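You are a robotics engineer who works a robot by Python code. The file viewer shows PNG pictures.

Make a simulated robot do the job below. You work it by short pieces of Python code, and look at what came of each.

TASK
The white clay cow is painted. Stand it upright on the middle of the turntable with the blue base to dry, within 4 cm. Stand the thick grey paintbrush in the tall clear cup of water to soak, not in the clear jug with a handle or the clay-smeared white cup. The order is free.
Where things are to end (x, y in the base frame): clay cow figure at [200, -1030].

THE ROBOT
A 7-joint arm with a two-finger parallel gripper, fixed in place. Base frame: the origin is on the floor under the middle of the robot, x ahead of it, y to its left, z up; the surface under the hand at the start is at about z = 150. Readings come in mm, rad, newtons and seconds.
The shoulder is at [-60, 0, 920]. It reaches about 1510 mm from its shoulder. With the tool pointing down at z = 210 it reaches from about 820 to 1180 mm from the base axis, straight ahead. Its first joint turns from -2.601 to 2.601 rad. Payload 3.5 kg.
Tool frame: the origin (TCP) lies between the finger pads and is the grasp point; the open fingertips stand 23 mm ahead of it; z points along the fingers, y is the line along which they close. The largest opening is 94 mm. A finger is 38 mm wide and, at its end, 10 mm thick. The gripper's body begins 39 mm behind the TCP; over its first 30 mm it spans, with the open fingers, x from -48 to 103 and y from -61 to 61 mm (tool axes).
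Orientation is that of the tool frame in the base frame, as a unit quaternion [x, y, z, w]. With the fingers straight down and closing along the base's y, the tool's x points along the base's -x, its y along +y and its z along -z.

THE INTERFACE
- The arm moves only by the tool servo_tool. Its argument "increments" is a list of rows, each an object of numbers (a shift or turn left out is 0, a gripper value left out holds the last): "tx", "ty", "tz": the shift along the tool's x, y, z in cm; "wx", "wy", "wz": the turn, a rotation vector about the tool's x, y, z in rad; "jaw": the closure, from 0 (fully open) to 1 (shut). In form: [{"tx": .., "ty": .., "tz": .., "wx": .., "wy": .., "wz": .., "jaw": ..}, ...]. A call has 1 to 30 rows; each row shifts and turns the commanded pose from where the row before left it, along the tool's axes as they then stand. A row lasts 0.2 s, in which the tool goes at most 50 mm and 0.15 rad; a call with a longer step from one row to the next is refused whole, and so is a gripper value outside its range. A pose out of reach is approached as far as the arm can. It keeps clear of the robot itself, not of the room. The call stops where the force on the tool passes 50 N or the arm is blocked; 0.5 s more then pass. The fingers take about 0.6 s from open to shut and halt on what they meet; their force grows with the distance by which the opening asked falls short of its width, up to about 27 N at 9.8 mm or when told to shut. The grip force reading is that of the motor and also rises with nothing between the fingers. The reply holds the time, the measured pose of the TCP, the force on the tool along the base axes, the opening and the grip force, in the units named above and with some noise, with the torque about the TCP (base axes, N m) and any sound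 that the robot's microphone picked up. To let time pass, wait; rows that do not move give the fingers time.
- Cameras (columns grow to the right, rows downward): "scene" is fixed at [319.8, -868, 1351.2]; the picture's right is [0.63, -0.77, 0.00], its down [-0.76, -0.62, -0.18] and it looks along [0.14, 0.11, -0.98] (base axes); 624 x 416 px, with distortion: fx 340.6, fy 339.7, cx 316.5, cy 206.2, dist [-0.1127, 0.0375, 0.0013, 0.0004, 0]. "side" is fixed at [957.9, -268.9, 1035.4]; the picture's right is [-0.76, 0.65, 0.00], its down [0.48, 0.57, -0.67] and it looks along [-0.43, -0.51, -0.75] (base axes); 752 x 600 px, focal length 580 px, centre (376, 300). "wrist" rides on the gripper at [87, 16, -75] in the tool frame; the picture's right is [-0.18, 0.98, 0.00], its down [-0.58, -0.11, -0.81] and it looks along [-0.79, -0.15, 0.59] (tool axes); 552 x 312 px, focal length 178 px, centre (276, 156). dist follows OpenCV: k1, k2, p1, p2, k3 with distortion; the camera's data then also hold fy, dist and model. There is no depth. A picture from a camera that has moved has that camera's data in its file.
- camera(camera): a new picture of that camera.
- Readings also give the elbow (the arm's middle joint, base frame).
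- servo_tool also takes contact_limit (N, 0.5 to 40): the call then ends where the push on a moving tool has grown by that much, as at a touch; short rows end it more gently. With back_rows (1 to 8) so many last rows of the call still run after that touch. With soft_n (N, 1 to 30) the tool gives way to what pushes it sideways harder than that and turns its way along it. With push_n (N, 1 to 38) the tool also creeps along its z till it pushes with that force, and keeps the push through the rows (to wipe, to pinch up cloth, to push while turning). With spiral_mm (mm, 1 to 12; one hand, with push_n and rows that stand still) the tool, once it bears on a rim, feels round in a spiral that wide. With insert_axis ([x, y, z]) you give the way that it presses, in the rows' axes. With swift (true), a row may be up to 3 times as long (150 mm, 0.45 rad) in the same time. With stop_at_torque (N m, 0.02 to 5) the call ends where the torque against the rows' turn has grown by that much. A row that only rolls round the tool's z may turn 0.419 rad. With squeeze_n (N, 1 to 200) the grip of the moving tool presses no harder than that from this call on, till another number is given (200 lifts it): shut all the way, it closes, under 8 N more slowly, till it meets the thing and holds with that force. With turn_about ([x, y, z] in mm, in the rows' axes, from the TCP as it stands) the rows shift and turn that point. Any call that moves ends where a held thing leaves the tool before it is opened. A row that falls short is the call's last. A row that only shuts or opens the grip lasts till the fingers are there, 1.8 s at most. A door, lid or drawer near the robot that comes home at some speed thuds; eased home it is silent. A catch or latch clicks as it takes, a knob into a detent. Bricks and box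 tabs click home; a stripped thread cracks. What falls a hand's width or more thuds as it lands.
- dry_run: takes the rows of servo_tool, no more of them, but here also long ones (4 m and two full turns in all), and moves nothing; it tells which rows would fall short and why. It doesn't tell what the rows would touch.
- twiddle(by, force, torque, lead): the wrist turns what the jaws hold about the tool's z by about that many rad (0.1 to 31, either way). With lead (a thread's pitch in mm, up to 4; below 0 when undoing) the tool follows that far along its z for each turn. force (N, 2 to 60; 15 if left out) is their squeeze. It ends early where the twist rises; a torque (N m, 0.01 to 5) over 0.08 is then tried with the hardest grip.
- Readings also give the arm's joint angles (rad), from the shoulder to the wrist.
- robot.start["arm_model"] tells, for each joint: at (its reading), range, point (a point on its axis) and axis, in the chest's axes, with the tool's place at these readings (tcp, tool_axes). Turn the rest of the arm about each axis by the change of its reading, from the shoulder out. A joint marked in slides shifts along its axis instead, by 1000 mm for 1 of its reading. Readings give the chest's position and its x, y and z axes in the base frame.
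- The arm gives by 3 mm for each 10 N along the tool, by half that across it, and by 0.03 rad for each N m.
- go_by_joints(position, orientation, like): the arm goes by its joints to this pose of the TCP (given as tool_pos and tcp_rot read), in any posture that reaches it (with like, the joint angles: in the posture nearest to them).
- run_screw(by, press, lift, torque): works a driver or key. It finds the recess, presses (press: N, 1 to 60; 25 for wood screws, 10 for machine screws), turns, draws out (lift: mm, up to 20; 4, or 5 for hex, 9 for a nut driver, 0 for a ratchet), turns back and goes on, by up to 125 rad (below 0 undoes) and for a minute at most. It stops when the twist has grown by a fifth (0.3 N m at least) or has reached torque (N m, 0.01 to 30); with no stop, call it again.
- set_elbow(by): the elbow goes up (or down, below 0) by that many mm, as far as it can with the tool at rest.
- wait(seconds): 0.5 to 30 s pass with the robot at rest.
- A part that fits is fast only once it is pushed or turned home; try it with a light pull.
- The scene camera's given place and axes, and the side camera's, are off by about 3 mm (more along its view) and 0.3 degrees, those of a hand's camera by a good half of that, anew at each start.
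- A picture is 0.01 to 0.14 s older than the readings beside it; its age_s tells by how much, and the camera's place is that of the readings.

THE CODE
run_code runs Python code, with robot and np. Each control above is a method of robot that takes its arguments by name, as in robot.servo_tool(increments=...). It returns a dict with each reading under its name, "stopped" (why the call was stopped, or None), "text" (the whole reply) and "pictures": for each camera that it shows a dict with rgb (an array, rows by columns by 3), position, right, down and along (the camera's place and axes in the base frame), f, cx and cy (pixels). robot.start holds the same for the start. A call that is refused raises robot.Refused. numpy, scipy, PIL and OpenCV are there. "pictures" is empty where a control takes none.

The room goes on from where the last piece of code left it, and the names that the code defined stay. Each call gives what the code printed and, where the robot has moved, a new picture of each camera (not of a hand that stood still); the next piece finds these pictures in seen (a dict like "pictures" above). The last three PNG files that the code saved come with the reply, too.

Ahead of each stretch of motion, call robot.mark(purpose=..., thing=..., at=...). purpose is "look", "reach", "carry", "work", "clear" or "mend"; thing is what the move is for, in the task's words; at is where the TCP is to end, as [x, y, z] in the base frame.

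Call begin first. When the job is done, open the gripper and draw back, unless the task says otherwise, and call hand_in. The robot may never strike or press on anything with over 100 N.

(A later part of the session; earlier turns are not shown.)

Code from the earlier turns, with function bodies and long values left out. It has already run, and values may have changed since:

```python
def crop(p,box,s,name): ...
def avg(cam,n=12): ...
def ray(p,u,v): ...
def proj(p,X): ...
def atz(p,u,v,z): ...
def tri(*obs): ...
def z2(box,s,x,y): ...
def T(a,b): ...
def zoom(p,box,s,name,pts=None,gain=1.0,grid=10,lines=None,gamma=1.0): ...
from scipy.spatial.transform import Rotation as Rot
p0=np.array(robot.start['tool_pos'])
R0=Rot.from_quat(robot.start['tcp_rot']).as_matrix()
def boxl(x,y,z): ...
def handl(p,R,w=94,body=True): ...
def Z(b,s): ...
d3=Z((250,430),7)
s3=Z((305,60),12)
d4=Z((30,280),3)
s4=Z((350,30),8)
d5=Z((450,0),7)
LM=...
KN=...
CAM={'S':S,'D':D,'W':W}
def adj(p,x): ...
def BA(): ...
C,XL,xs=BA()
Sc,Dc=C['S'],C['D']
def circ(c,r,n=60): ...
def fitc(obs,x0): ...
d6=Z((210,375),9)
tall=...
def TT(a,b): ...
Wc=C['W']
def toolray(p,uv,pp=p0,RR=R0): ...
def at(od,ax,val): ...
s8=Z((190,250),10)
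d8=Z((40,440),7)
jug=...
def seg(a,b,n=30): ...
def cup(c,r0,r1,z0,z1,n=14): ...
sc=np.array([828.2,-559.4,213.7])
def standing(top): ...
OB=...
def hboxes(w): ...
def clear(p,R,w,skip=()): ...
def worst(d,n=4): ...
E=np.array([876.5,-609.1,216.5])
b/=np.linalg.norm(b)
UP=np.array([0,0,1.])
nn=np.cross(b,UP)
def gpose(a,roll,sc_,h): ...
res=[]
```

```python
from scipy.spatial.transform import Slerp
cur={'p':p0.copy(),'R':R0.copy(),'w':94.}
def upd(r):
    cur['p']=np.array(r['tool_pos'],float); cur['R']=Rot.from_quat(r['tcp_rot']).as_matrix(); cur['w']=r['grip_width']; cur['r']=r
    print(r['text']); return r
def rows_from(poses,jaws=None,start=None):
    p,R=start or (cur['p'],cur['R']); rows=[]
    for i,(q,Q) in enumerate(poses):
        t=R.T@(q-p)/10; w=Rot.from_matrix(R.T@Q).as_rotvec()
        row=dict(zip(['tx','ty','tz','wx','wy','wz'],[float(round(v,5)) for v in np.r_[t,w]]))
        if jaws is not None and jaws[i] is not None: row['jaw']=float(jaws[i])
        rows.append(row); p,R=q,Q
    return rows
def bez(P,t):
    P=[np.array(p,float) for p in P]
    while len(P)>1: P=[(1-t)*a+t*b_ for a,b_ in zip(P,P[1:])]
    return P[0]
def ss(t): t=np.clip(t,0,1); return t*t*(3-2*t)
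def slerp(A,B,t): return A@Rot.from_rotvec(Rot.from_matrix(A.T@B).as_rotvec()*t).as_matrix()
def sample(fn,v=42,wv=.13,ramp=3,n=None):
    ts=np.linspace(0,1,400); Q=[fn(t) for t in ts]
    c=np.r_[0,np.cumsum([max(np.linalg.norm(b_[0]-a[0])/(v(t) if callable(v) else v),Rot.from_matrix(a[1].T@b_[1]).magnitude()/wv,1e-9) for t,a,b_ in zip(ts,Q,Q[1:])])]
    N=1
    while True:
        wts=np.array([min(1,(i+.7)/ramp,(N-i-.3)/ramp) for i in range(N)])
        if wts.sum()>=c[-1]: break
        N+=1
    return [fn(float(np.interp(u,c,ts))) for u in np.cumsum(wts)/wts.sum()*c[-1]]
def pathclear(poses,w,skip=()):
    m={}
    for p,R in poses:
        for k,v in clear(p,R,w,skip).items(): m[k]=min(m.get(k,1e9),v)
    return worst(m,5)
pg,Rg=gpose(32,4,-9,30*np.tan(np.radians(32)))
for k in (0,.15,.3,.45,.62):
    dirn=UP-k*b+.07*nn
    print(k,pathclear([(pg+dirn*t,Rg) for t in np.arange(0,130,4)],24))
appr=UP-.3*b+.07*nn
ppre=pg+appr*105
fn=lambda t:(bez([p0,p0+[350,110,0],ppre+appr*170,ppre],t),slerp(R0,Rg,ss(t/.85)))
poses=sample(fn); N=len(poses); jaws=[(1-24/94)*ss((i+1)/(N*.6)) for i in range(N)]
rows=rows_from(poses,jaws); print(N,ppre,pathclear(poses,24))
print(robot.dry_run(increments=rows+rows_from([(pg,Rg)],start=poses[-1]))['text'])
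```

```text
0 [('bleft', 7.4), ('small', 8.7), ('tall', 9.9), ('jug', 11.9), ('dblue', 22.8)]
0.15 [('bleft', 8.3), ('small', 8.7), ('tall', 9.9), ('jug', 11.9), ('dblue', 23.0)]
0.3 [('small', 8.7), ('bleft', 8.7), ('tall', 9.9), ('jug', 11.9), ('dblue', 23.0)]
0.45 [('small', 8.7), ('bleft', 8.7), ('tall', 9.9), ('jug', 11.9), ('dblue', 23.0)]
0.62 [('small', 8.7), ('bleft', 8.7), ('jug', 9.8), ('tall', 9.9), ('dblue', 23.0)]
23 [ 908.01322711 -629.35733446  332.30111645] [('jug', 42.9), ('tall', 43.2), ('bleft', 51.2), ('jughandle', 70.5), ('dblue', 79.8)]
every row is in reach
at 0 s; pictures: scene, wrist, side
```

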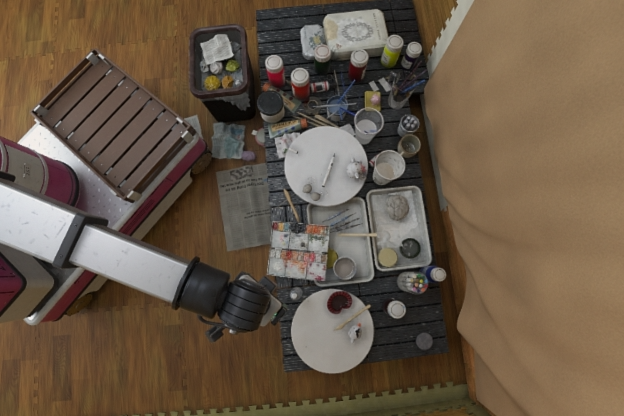

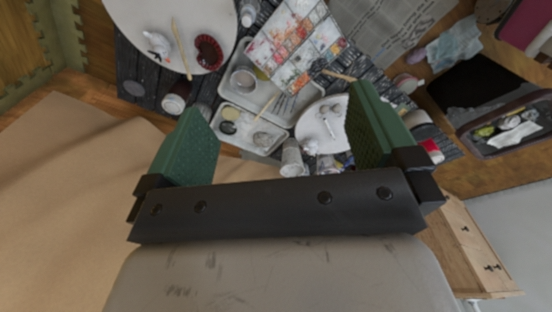

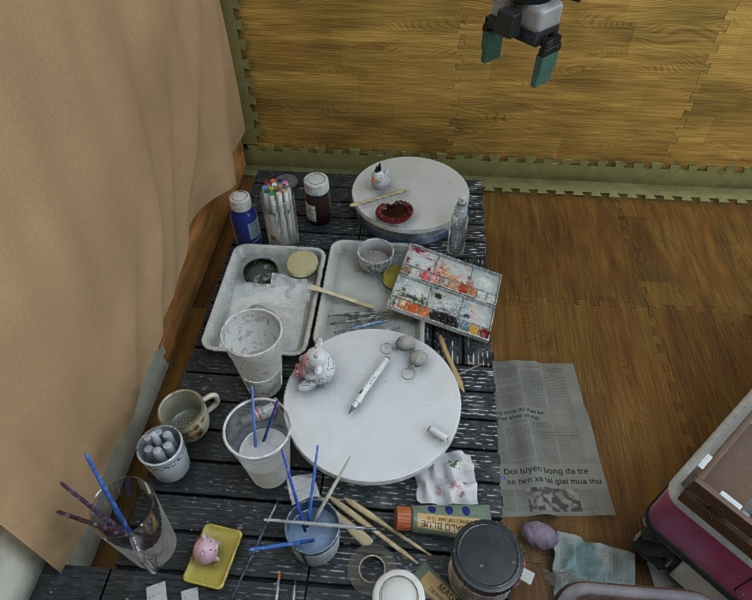

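```python
robot.mark(purpose='reach',thing='thick grey paintbrush',at=pg.round().tolist())
r=upd(robot.servo_tool(increments=rows))
print(cur['p']-ppre,Rot.from_matrix(cur['R'].T@Rg).as_rotvec())
W1=avg('wrist'); D1=avg('side',4); S1=avg('scene',4); p1,R1=cur['p'].copy(),cur['R'].copy()
pts=np.array([XL[k] for k in XL])
zoom(adj(W1,xs[12:18]),(130,0,420,190),5,'a.png',gamma=.8,pts=np.array([XL[k] for k in('g_end','bleft','pig','bmid','beige')]+[[808.6,-652.3,277]]))
zoom(adj(D1,xs[6:12]),(100,400,300,580),6,'b.png',gamma=.7,lines=handl(p1,R1,cur['w'],False))
```

```text
clock: 5.7
tool_pos: [908.1, -630.7, 333.7]
tcp_rot: [0.38, 0.882, 0.074, -0.268]
contact_force: [-0.3, -0.3, -0.6]
moment: [0.03, 0.01, -0.02]
grip_width: 24.0
grip_force: 0.1
joint angles: [0.585, 1.23, 0.396, 0.386, 0.049, -1.791, 0.225]
elbow: [904.8, -632.6, 515.1]
joints allow a turn about the tool's z of: [2.793, -3.142]
chest position: [-60.6, -0.7, 919.8]
chest axes: [[1.0, 0.0, 0.0001], [0.0, 1.0, 0.0009], [-0.0001, -0.0009, 1.0]]
[ 0.08677289 -1.34266554  1.39888355] [-0.00122214 -0.00104575 -0.00450269]
wrist std 4.0786214 None
side std 0.60301757 None
scene std 0.6024966 None
at 6 s; pictures: scene, wrist, side, a.png, b.png
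```

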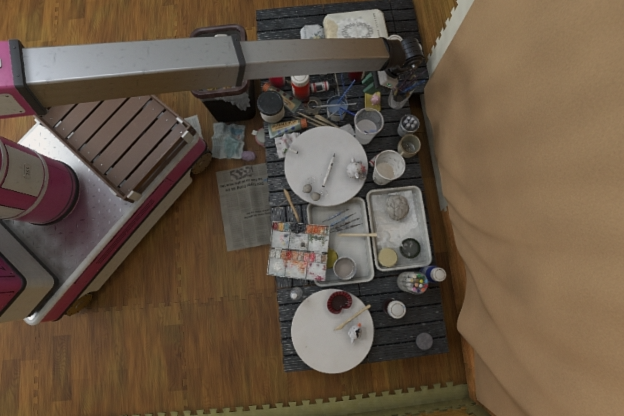

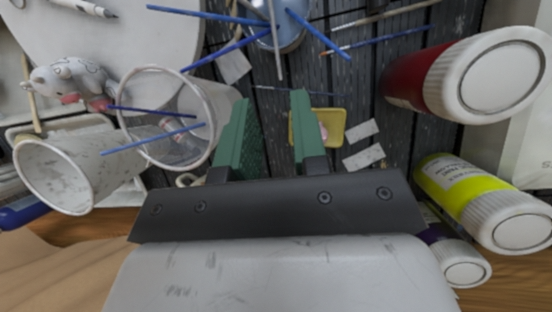

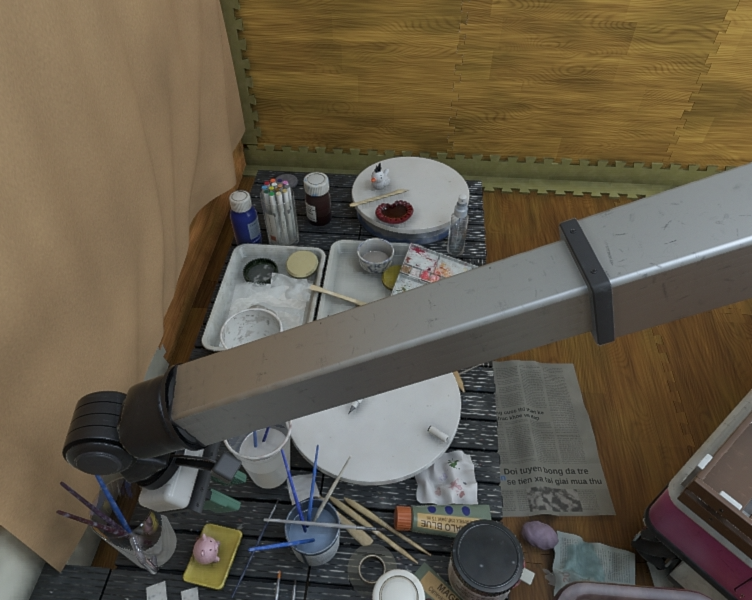

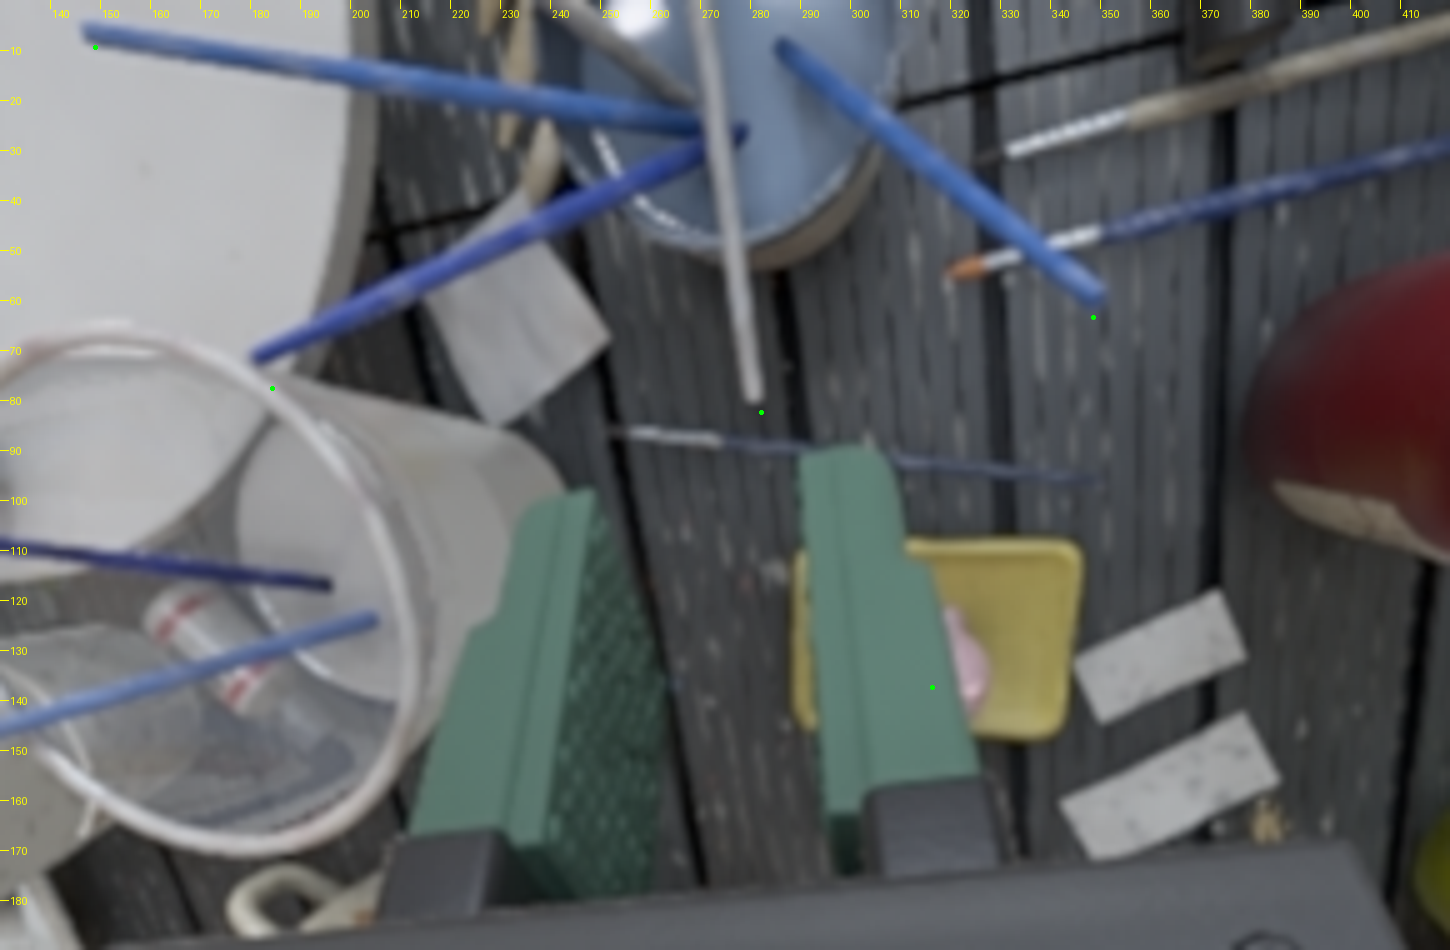

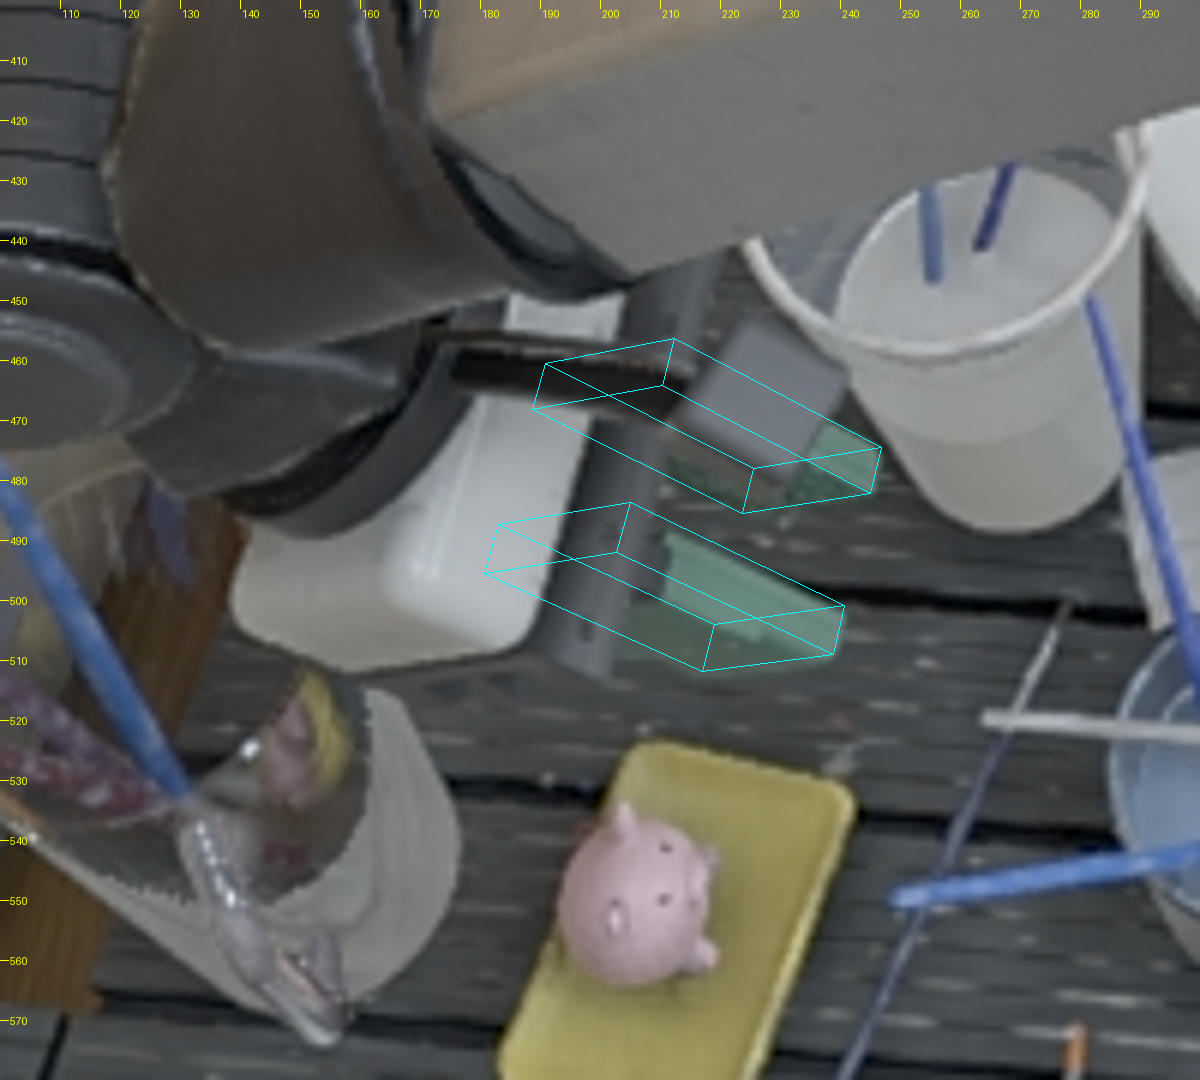

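```python
w2=Z((130,0),5); d9=Z((100,400),6)
CAM['W1']=W1
LM['g_end']['W1']=w2(754,401); LM['bleft']['W1']=w2(1101,298); LM['bmid']['W1']=w2(86,32)
LM['bleft']['D']=d9(893,898)
LM['dblue']=dict(D=d9(1091,300),W1=w2(255,357))
LM['thinfer']=dict(D=d9(1053,629),W1=w2(627,432))
LM['thinfer2']=dict(D=d3(204,1038),W1=w2(985,264))
LM['paper1a']=dict(D=d4(502,921),S=s3(828,380),W1=w2(1073,655))
LM['paper2a']=dict(D=d8(878,987),S=s3(980,385),W1=w2(1059,803))
LM['paper2b']=dict(S=s3(877,243),W1=w2(1243,711))
LM['paper1b']=dict(S=s3(765,278),W1=w2(1220,589))
LM['tissue']=dict(D=d3(296,526),S=s3(530,763),W1=w2(611,340))
LM['tb1w']=dict(D=d6(410,645),W1=w2(374,619))
LM['tb2w']=dict(D=d6(482,597),W1=w2(329,585))
KN+= [('D',p1+R1@np.array([19,22,23.]),d9(833,656)),('D',p1+R1@np.array([-19,22,23.]),d9(705,672)),('D',p1+R1@np.array([19,-22,23.]),d9(882,450)),
      ('W1',p1+R1@np.array([19,12,23.]),w2(799,453)),('W1',p1+R1@np.array([19,-12,23.]),w2(593,488))]
C,XL,xs=BA()
for n in XL:
    if 'W1' in LM[n] or n in('g_fer','spot1','spot2','sticktip','pentip'): print(n,XL[n].round(1),{c:(proj(C[c],XL[n])[0]-uv).round(1).tolist() for c,uv in LM[n].items()})
for c,Xk,uv in KN: print(c,(proj(C[c],Xk)[0]-uv).round(1))
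Sc,Dc=C['S'],C['D']
zoom(C['W1'],(10,40,130,130),10,'a.png',gamma=.8)
zoom(C['W1'],(90,50,250,190),8,'b.png',gamma=.8,lines=[circ(tall[0],tall[0][3])])
```

```text
cam [ 0.4 -0.4  0.7  1.   0.9  0.7  0.2  0.8  0.1 -0.4 -0.2 -0.3 -0.2  1.2
  2.2  0.2  0.   0.2] rms 0.4676117853818473
sticktip [  208.7 -1035.6   210.3] {'D': [-0.0, 0.1], 'W': [-0.1, 0.1], 'S': [-0.2, 0.1]}
spot1 [ 228.  -913.7  207.4] {'D': [0.2, 0.1], 'W': [-0.1, 0.1], 'S': [0.1, 0.0]}
spot2 [ 112.5 -999.7  208.7] {'D': [0.1, 0.0], 'S': [0.1, -0.0]}
pentip [ 677.9 -666.9  212.4] {'D': [0.2, 0.1], 'S': [0.3, 0.2], 'W': [0.0, 0.3]}
g_end [ 876.2 -609.2  217.1] {'D': [-0.0, -0.1], 'S': [-0.1, 0.1], 'W1': [0.1, -0.0]}
g_fer [ 764.6 -496.2  220.6] {'D': [-0.0, -0.0], 'S': [-0.1, 0.0]}
bmid [ 765.6 -622.8  279.5] {'D': [-0.1, 0.4], 'S': [0.1, 0.4], 'W1': [-0.1, -0.0]}
bleft [ 917.4 -563.   279.1] {'D': [0.2, 0.1], 'S': [0.3, -0.5], 'W1': [-0.0, 0.0]}
dblue [ 809.3 -648.7  281.8] {'D': [0.0, 0.0], 'W1': [-0.0, 0.0]}
thinfer [ 842.8 -643.5  154. ] {'D': [0.2, -0.4], 'W1': [0.7, 0.1]}
thinfer2 [ 899.2 -550.8  153.6] {'D': [-0.2, 0.1], 'W1': [-0.1, -0.1]}
paper1a [ 993.  -615.9  151.5] {'D': [0.5, 0.1], 'S': [-0.0, -0.1], 'W1': [-0.0, 0.7]}
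paper2a [1024.6 -654.5  148.5] {'D': [-0.2, -0.1], 'S': [-0.1, 0.0], 'W1': [0.0, -0.3]}
paper2b [1046.4 -597.3  146. ] {'S': [-0.1, 0.0], 'W1': [0.0, 0.0]}
paper1b [1015.3 -574.7  139.9] {'S': [-0.2, 0.0], 'W1': [0.0, 0.1]}
tissue [ 824.1 -625.8  154. ] {'D': [0.0, 0.1], 'S': [0.4, -0.0], 'W1': [-0.1, -0.1]}
tb1w [ 824.5 -711.7  218.6] {'D': [-0.1, -0.1], 'W1': [0.1, -0.1]}
tb2w [ 810.2 -711.3  218.8] {'D': [-0.1, -0.1], 'W1': [0.0, -0.1]}
D [-0.1  0.1]
D [-0.2 -0.1]
D [0.1 0.1]
D [-0.2  0.2]
D [-0.2  0.1]
D [ 0.2 -0.1]
D [0.1 0. ]
D [-0.4  0.3]
D [-0.1 -0.1]
W1 [-1.   0.4]
W1 [ 1.  -0.2]
at 6 s; pictures: a.png, b.png
```

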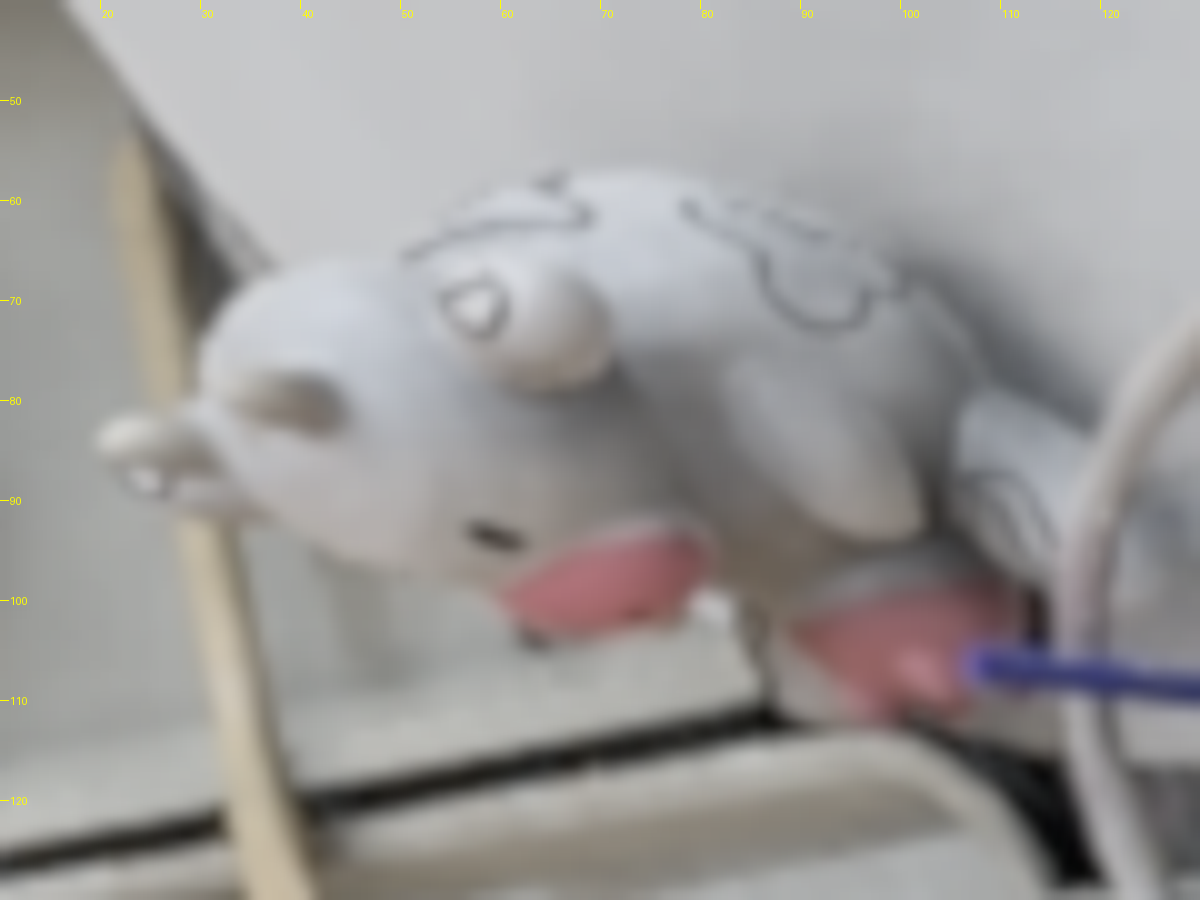

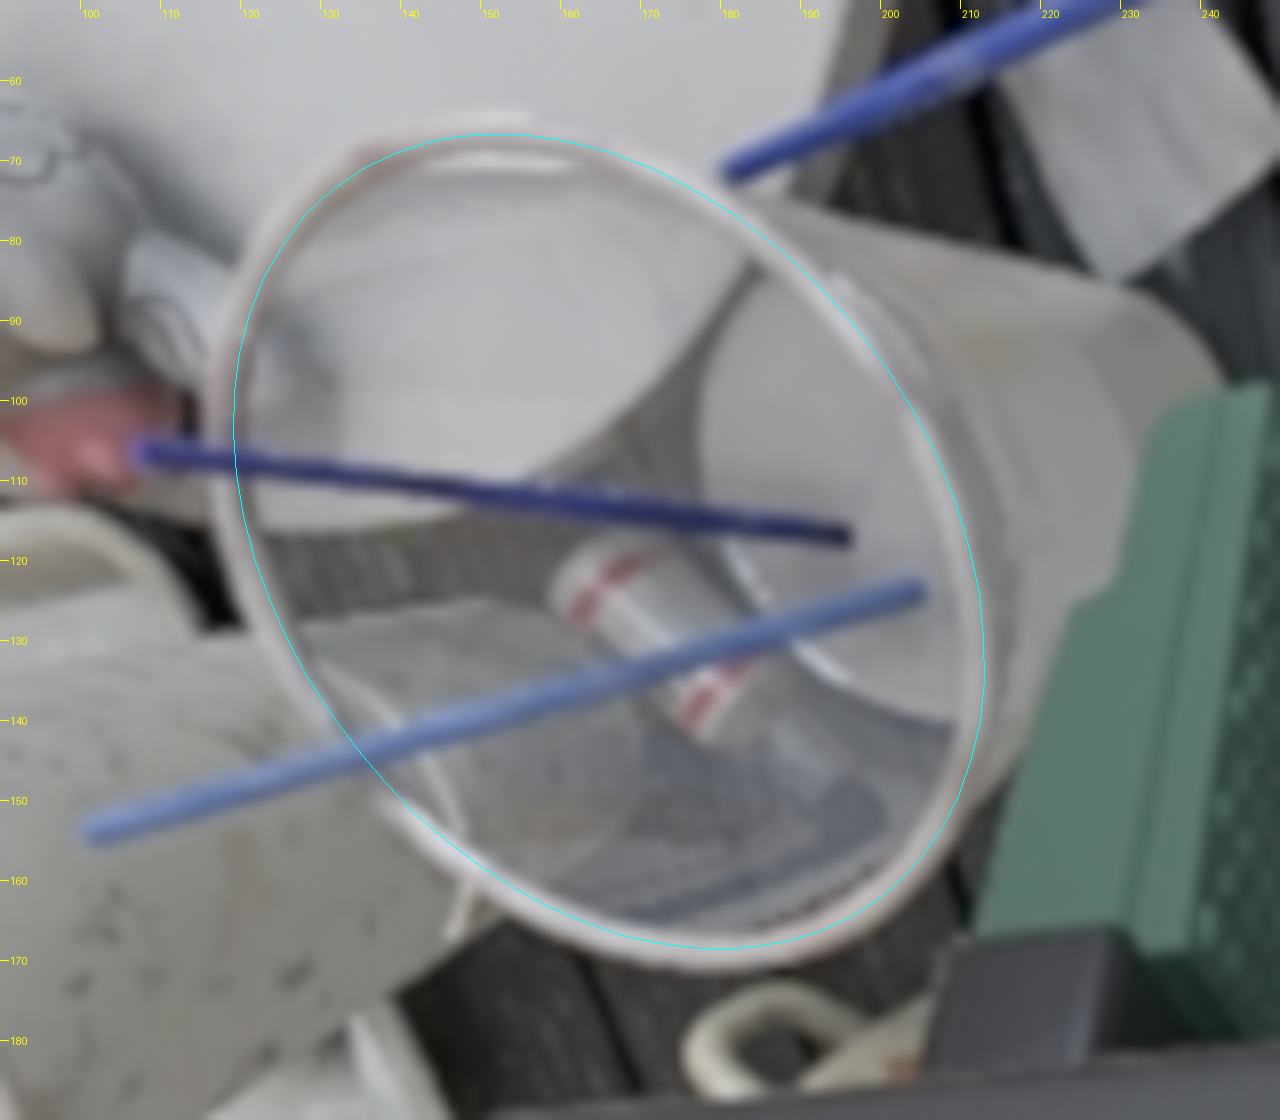

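```python
w3=Z((90,50),8)
tb1=tri((Dc,*d6(377,98)),(C['W1'],*w3(84,832)));tb2=tri((Dc,*d6(610,220)),(C['W1'],*w3(137,452)));print(tb1,tb2)
tall=fitc([(Dc,[d6(*q) for q in [(124,520),(170,365),(300,255),(480,212),(660,287),(727,460),(660,620),(520,722),(390,747),(220,695)]]),(Sc,[s3(*q) for q in [(598,720),(640,622),(760,573),(880,622),(937,740),(890,845),(770,885),(650,842)]]),(C['W1'],[w3(*q) for q in [(226,420),(480,134),(700,190),(900,390),(972,660),(890,885),(710,950),(520,905),(300,680)]])],[790,-710,290,46]);print('tall',tall)
def ext(top,w): return seg(w+(w-top)*(w[2]-155)/(top[2]-w[2]),top,60)
OB['tb1']=(ext(tb1[0],XL['tb1w']),3);OB['tb2']=(ext(tb2[0],XL['tb2w']),3);print(OB['tb1'][0][0],OB['tb2'][0][0])
OB['tall']=(cup(tall[0],30,tall[0][3],151,tall[0][2]),2)
for k in('bleft','dblue','bmid','beige'): OB[k]=(standing(XL[k]),3)
E=XL['g_end'].copy()
pg,Rg=gpose(32,4,-9,30*np.tan(np.radians(32)))
pa,Ra=cur['p'].copy(),cur['R'].copy()
poses=sample(lambda t:(pa+(pg-pa)*t,slerp(Ra,Rg,t)),v=16)
print(len(poses),pg,pathclear(poses,24))
r=upd(robot.servo_tool(increments=rows_from(poses)))
print(cur['p']-pg,Rot.from_matrix(cur['R'].T@Rg).as_rotvec())
def look():
    global Wn,Dn,Sn
    Wn=adj(avg('wrist',8),xs[12:18]); Dn=adj(avg('side',3),xs[6:12]); Sn=adj(avg('scene',3),xs[:6])
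look()
print('brush end in tool',cur['R'].T@(E-cur['p']))
zoom(Wn,(150,0,400,190),5,'a.png',gamma=.8,pts=np.array([E+b*s for s in(0,10,20,30)]))
zoom(Dn,(170,440,350,590),6,'b.png',gamma=.7,lines=handl(cur['p'],cur['R'],cur['w'],False),pts=np.array([E]))
```

```text
(array([ 791.9, -744.3,  316.5]), [0.2, 0.2]) (array([ 771.7, -710.9,  299.3]), [0.2, 0.2])
tall (array([ 817.1, -697.3,  289.2,   47.7]), np.float64(1.1))
[ 845.61552751 -690.5243574   155.        ] [ 840.66799132 -711.55828614  155.        ]
10 [ 880.32589424 -612.24780791  227.86270685] [('small', 8.7), ('bleft', 9.3), ('tall', 9.4), ('jug', 12.4), ('dblue', 22.9)]
clock: 7.9
tool_pos: [878.8, -612.0, 224.4]
tcp_rot: [0.38, 0.882, 0.074, -0.268]
contact_force: [-0.2, 0.4, -0.5]
moment: [0.01, -0.02, -0.01]
grip_width: 24.0
grip_force: 0.1
joint angles: [0.583, 1.147, 0.401, 0.389, 0.049, -1.707, 0.22]
elbow: [874.7, -617.7, 414.4]
joints allow a turn about the tool's z of: [2.793, -3.142]
chest position: [-60.6, -0.6, 919.8]
chest axes: [[1.0, 0.0, 0.0001], [0.0, 1.0, 0.0009], [-0.0001, -0.0009, 1.0]]
[-1.52589424  0.24780791 -3.46270685] [-0.00122214 -0.00104575 -0.00450269]
wrist std 2.3781095 None
side std 0.5377326 None
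scene std 0.5378261 None
brush end in tool [-0.6357079   0.67788855  8.22436107]
at 8 s; pictures: scene, wrist, side, a.png, b.png
```

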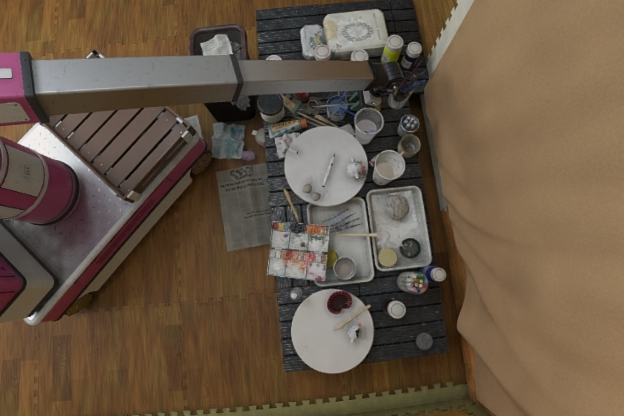

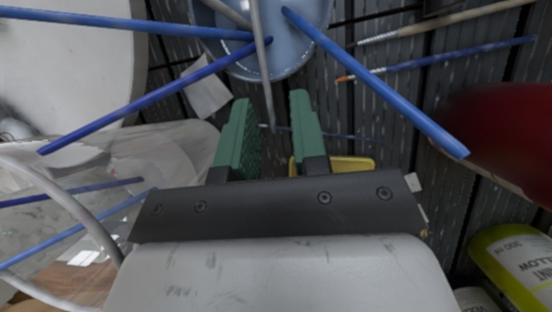

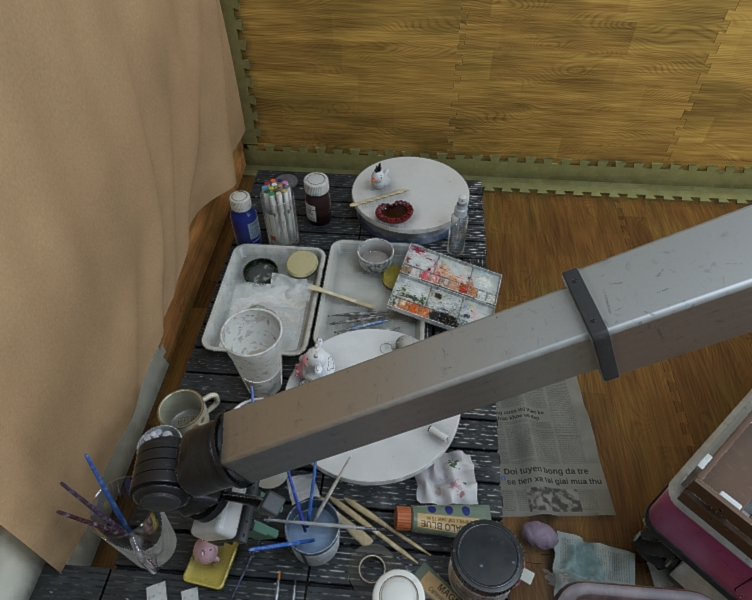

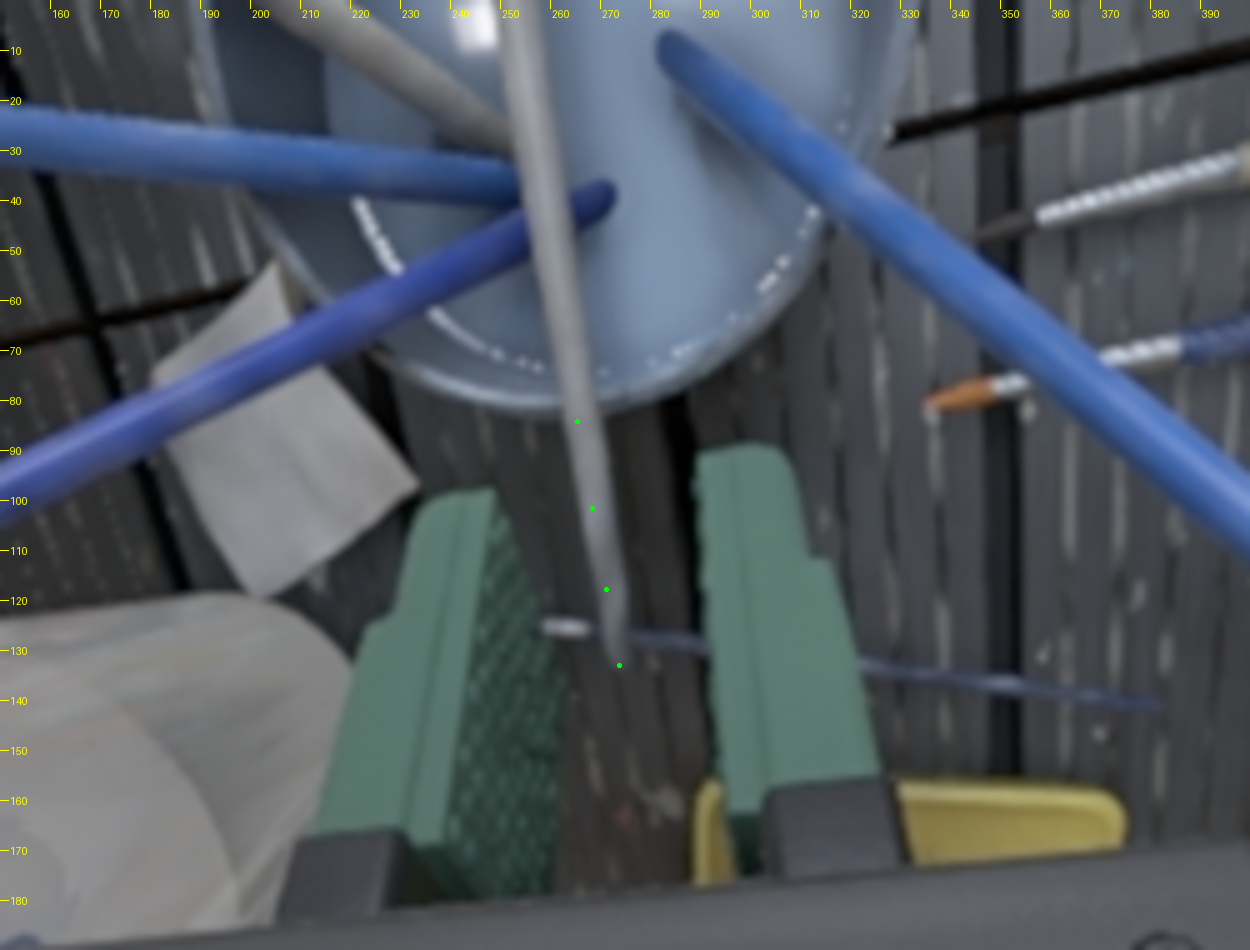

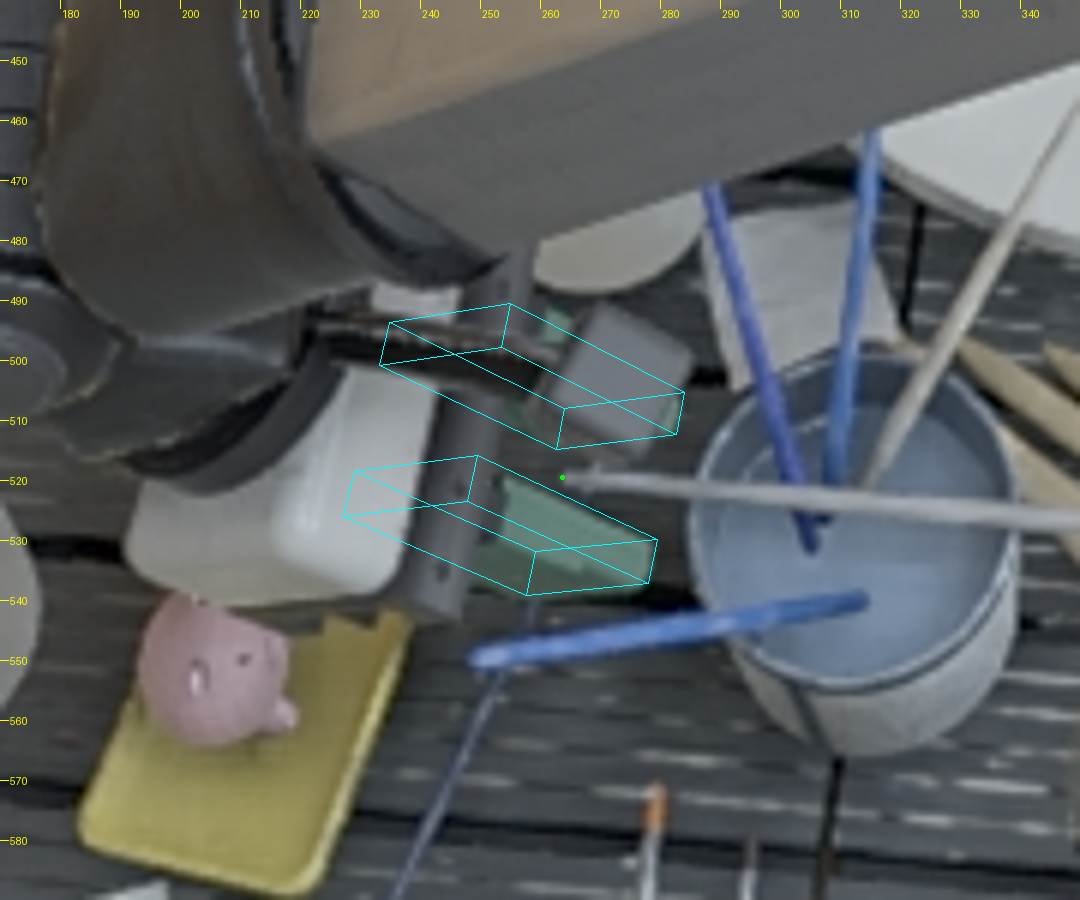

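```python
W2=dict(seen['wrist'])
r=upd(robot.servo_tool(increments=[{'jaw':1.0}],squeeze_n=20))
look()
print('brush end in tool',cur['R'].T@(E-cur['p']))
zoom(Wn,(150,0,400,190),5,'a.png',gamma=.8,pts=np.array([E+b*s for s in(0,10,20,30)]))
zoom(Dn,(220,460,400,590),6,'b.png',gamma=.7,pts=np.array([E,XL['g_fer']]))
```

```text
clock: 9.3
tool_pos: [880.2, -611.9, 225.6]
tcp_rot: [0.378, 0.883, 0.075, -0.267]
contact_force: [0.1, 0.4, 0.0]
mean force: [0.04, -0.01, 0.06]
moment: [0.01, 0.01, 0.01]
grip_width: 2.3
grip_force: 27.2
joint angles: [0.585, 1.147, 0.401, 0.389, 0.051, -1.709, 0.218]
elbow: [874.8, -620.0, 412.8]
joints allow a turn about the tool's z of: [2.793, -3.142]
chest position: [-60.6, -0.6, 919.8]
chest axes: [[1.0, 0.0, 0.0001], [0.0, 1.0, 0.0009], [-0.0001, -0.0009, 1.0]]
wrist std 3.4953222 None
side std 0.5370261 None
scene std 0.5376348 None
brush end in tool [-0.52577458 -0.31409038  9.78893643]
at 9 s; pictures: scene, wrist, side, a.png, b.png
```

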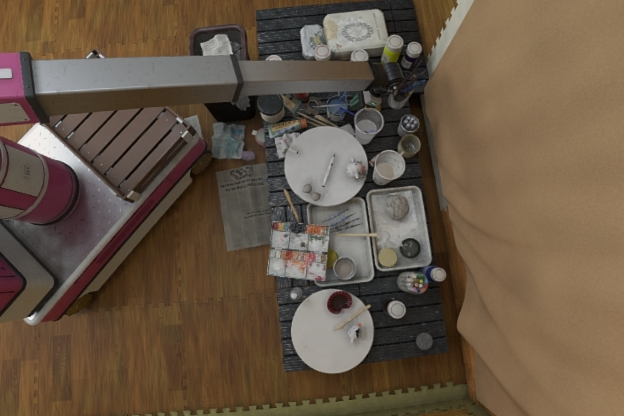

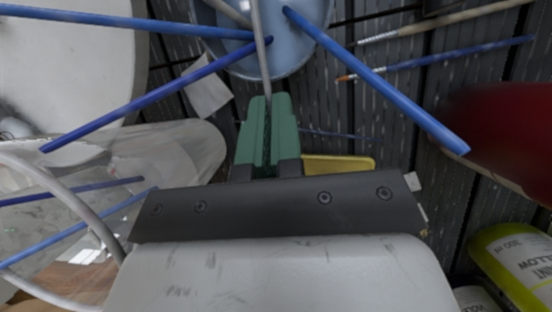

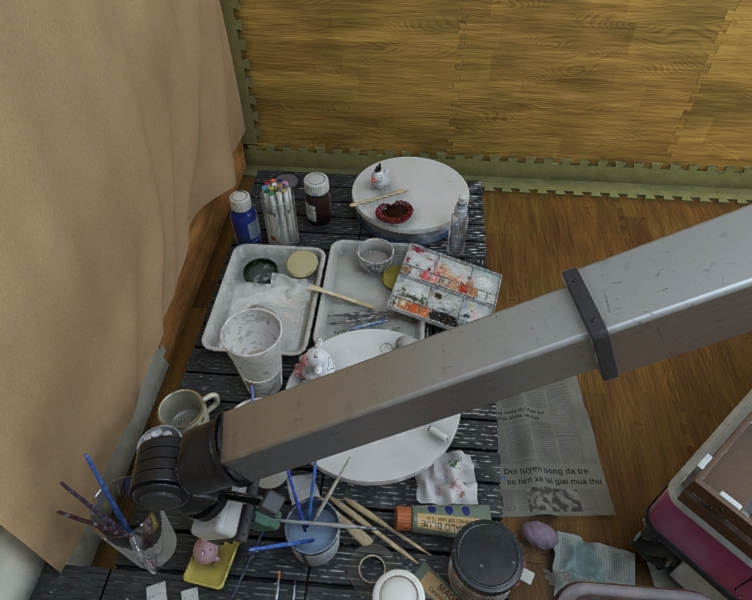

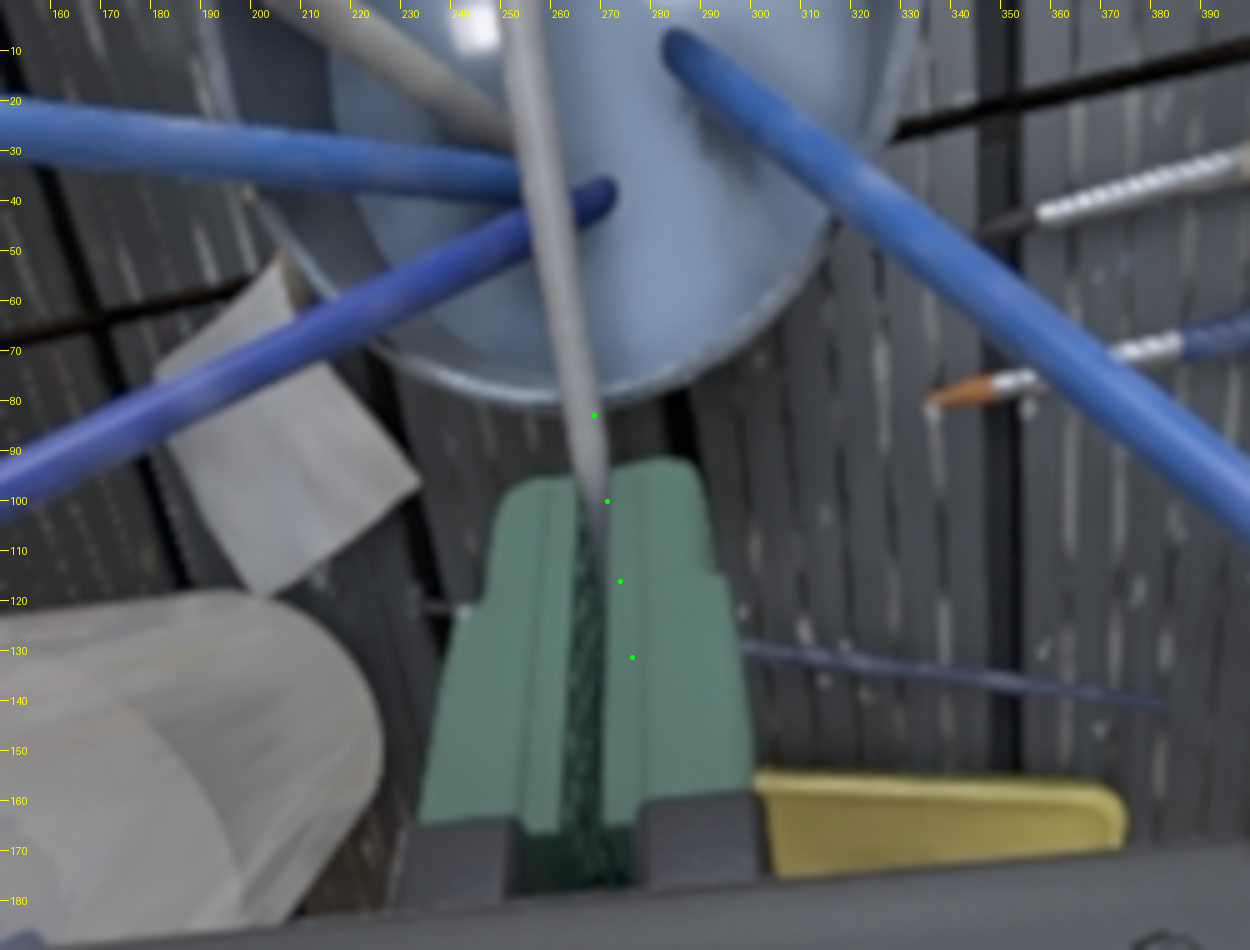

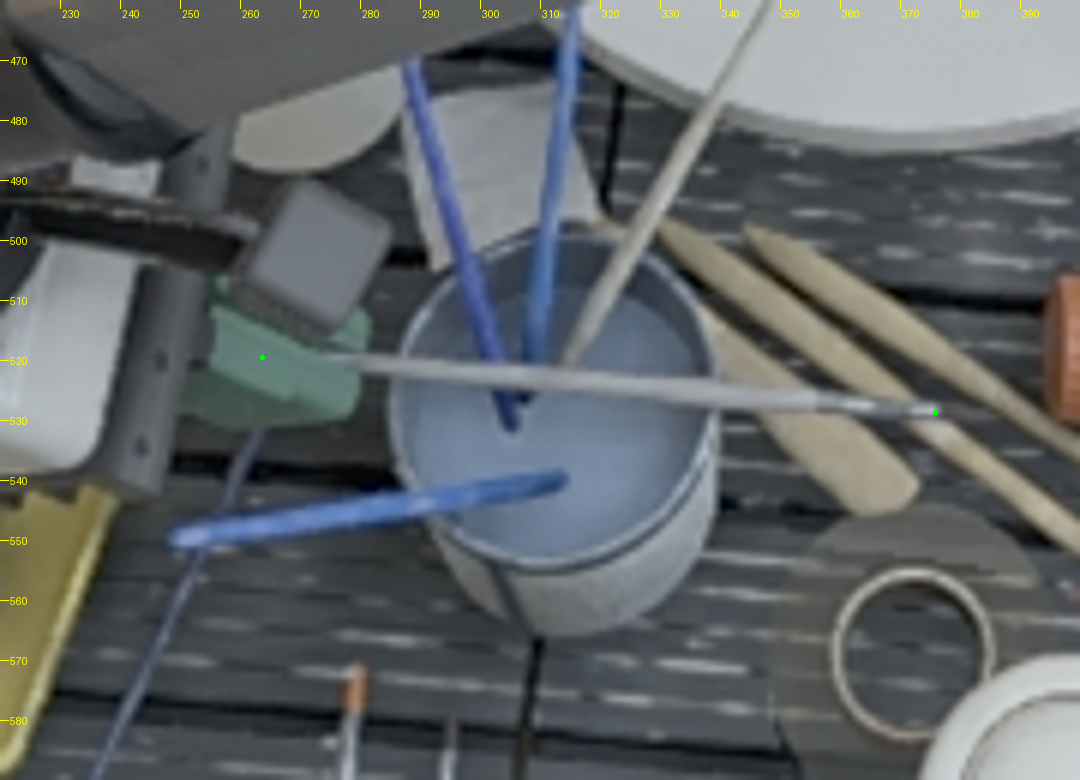

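```python
from scipy.spatial import cKDTree
cmd=[np.array([879.4,-612.0,225.3]),slerp(cur['R'],R1,.5)]
Et=np.array([-.6,0,9.]); bt=np.array([np.cos(np.radians(30.7)),0,np.sin(np.radians(30.7))]); Lb=172; tipt=Et+bt*Lb
print('tip now',cmd[0]+cmd[1]@tipt)
def bclear(poses):
    m={}
    X=np.vstack([p+seg(Et,tipt,60)@R.T for p,R in poses]); T_=cKDTree(X)
    for k,(Y,r_) in OB.items(): m[k]=round(float(T_.query(Y)[0].min()-r_-3),1)
    return worst(m,5)
def rpose(tip,phi,lean):
    h=np.array([np.cos(np.radians(phi)),np.sin(np.radians(phi)),0]); e=np.radians(30.7+lean)
    z=-h*np.cos(e)-UP*np.sin(e); x=h*np.sin(e)-UP*np.cos(e); R=np.array([x,np.cross(z,x),z]).T
    return np.array(tip,float)-R@tipt,R
for phi in (155,165,175):
    for lean in (16,20,23):
        q=rpose([800,-685,156],phi,lean); print(phi,lean,q[0].round(),worst(clear(*q,30)),bclear([q])[:3])
pr,Rr=rpose([800,-685,156],170,21)
ph,_=rpose([822,-688,318],170,21)
pa,Ra=cmd
fn=lambda t:(bez([pa,pa+appr*130,ph+[18,45,5],ph],t),slerp(Ra,Rr,ss((t-.27)/.73)))
dense=[fn(t) for t in np.linspace(0,1,80)]
print(ph,pathclear(dense,5),bclear(dense[4:]))
poses=sample(fn,v=lambda t:16+60*min(t,.4),wv=.12)
for p,R in poses: print(p.round(),(p+R@tipt).round())
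rows=rows_from(poses,start=cmd)
print(robot.dry_run(increments=rows+rows_from([(pr,Rr)],start=poses[-1]))['text'])
```

```text
tip now [ 755.26844042 -486.92388043  221.31909632]
155 16 [ 837. -702.  327.] [('tall', 11.6), ('bmid', 24.0), ('tb1', 24.6), ('tb2', 36.4)] [('tall', 5.3), ('tb2', 13.4), ('tb1', 14.4)]
155 20 [ 848. -707.  324.] [('tall', 4.8), ('tb1', 21.1), ('bmid', 21.5), ('tb2', 41.4)] [('tall', 5.3), ('tb1', 11.0), ('tb2', 12.3)]
155 23 [ 856. -711.  321.] [('tall', 0.2), ('tb1', 18.6), ('bmid', 21.2), ('tb2', 44.6)] [('tall', 5.3), ('tb1', 8.8), ('tb2', 11.5)]
165 16 [ 839. -696.  327.] [('tall', 9.1), ('tb1', 23.0), ('bmid', 33.0), ('tb2', 38.4)] [('tall', 5.3), ('tb2', 16.2), ('tb1', 16.8)]
165 20 [ 851. -699.  324.] [('tall', 3.2), ('tb1', 20.1), ('bmid', 30.4), ('tb2', 42.9)] [('tall', 5.3), ('tb1', 14.1), ('tb2', 15.6)]
165 23 [ 859. -701.  321.] [('tall', 0.5), ('tb1', 21.8), ('bmid', 28.8), ('tb2', 39.4)] [('tall', 4.4), ('tb1', 12.2), ('tb2', 15.2)]
175 16 [ 841. -689.  327.] [('tall', 7.2), ('tb1', 20.5), ('dblue', 36.1), ('tb2', 40.8)] [('tall', 5.3), ('tb2', 19.0), ('tb1', 19.2)]
175 20 [ 852. -690.  324.] [('tall', 3.3), ('tb1', 22.9), ('tb2', 37.0), ('bmid', 39.9)] [('tall', 5.3), ('tb1', 17.0), ('tb2', 18.8)]
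175 23 [ 861. -690.  321.] [('tall', 0.8), ('tb1', 27.8), ('tb2', 34.1), ('bmid', 38.0)] [('tall', 2.3), ('tb1', 15.6), ('tb2', 18.7)]
[ 876.74586697 -697.65317343  485.26695327] [('small', 6.1), ('tall', 9.0), ('bleft', 9.5), ('jug', 11.6), ('dblue', 26.6)] [('small', 20.3), ('bleft', 25.7), ('tall', 26.5), ('dblue', 30.7), ('beige', 31.9)]
[ 880. -613.  229.] [ 756. -487.  225.]
[ 882. -614.  238.] [ 758. -489.  234.]
[ 886. -617.  253.] [ 762. -492.  249.]
[ 890. -620.  274.] [ 766. -495.  270.]
[ 893. -624.  297.] [ 769. -499.  293.]
[ 896. -629.  324.] [ 772. -503.  320.]
[ 898. -635.  356.] [ 772. -512.  346.]
[ 898. -640.  382.] [ 768. -524.  354.]
[ 898. -644.  399.] [ 766. -536.  354.]
[ 897. -648.  413.] [ 765. -549.  351.]
[ 896. -651.  425.] [ 766. -562.  347.]
[ 895. -655.  436.] [ 769. -575.  342.]
[ 894. -659.  445.] [ 774. -589.  336.]
[ 892. -662.  454.] [ 780. -604.  331.]
[ 890. -667.  462.] [ 788. -619.  327.]
[ 888. -671.  470.] [ 797. -634.  323.]
[ 886. -677.  476.] [ 807. -650.  321.]
[ 883. -684.  482.] [ 817. -666.  319.]
[ 880. -691.  485.] [ 822. -679.  319.]
[ 877. -698.  485.] [ 822. -688.  318.]
every row is in reach
at 9 s; pictures: scene, wrist, side
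```

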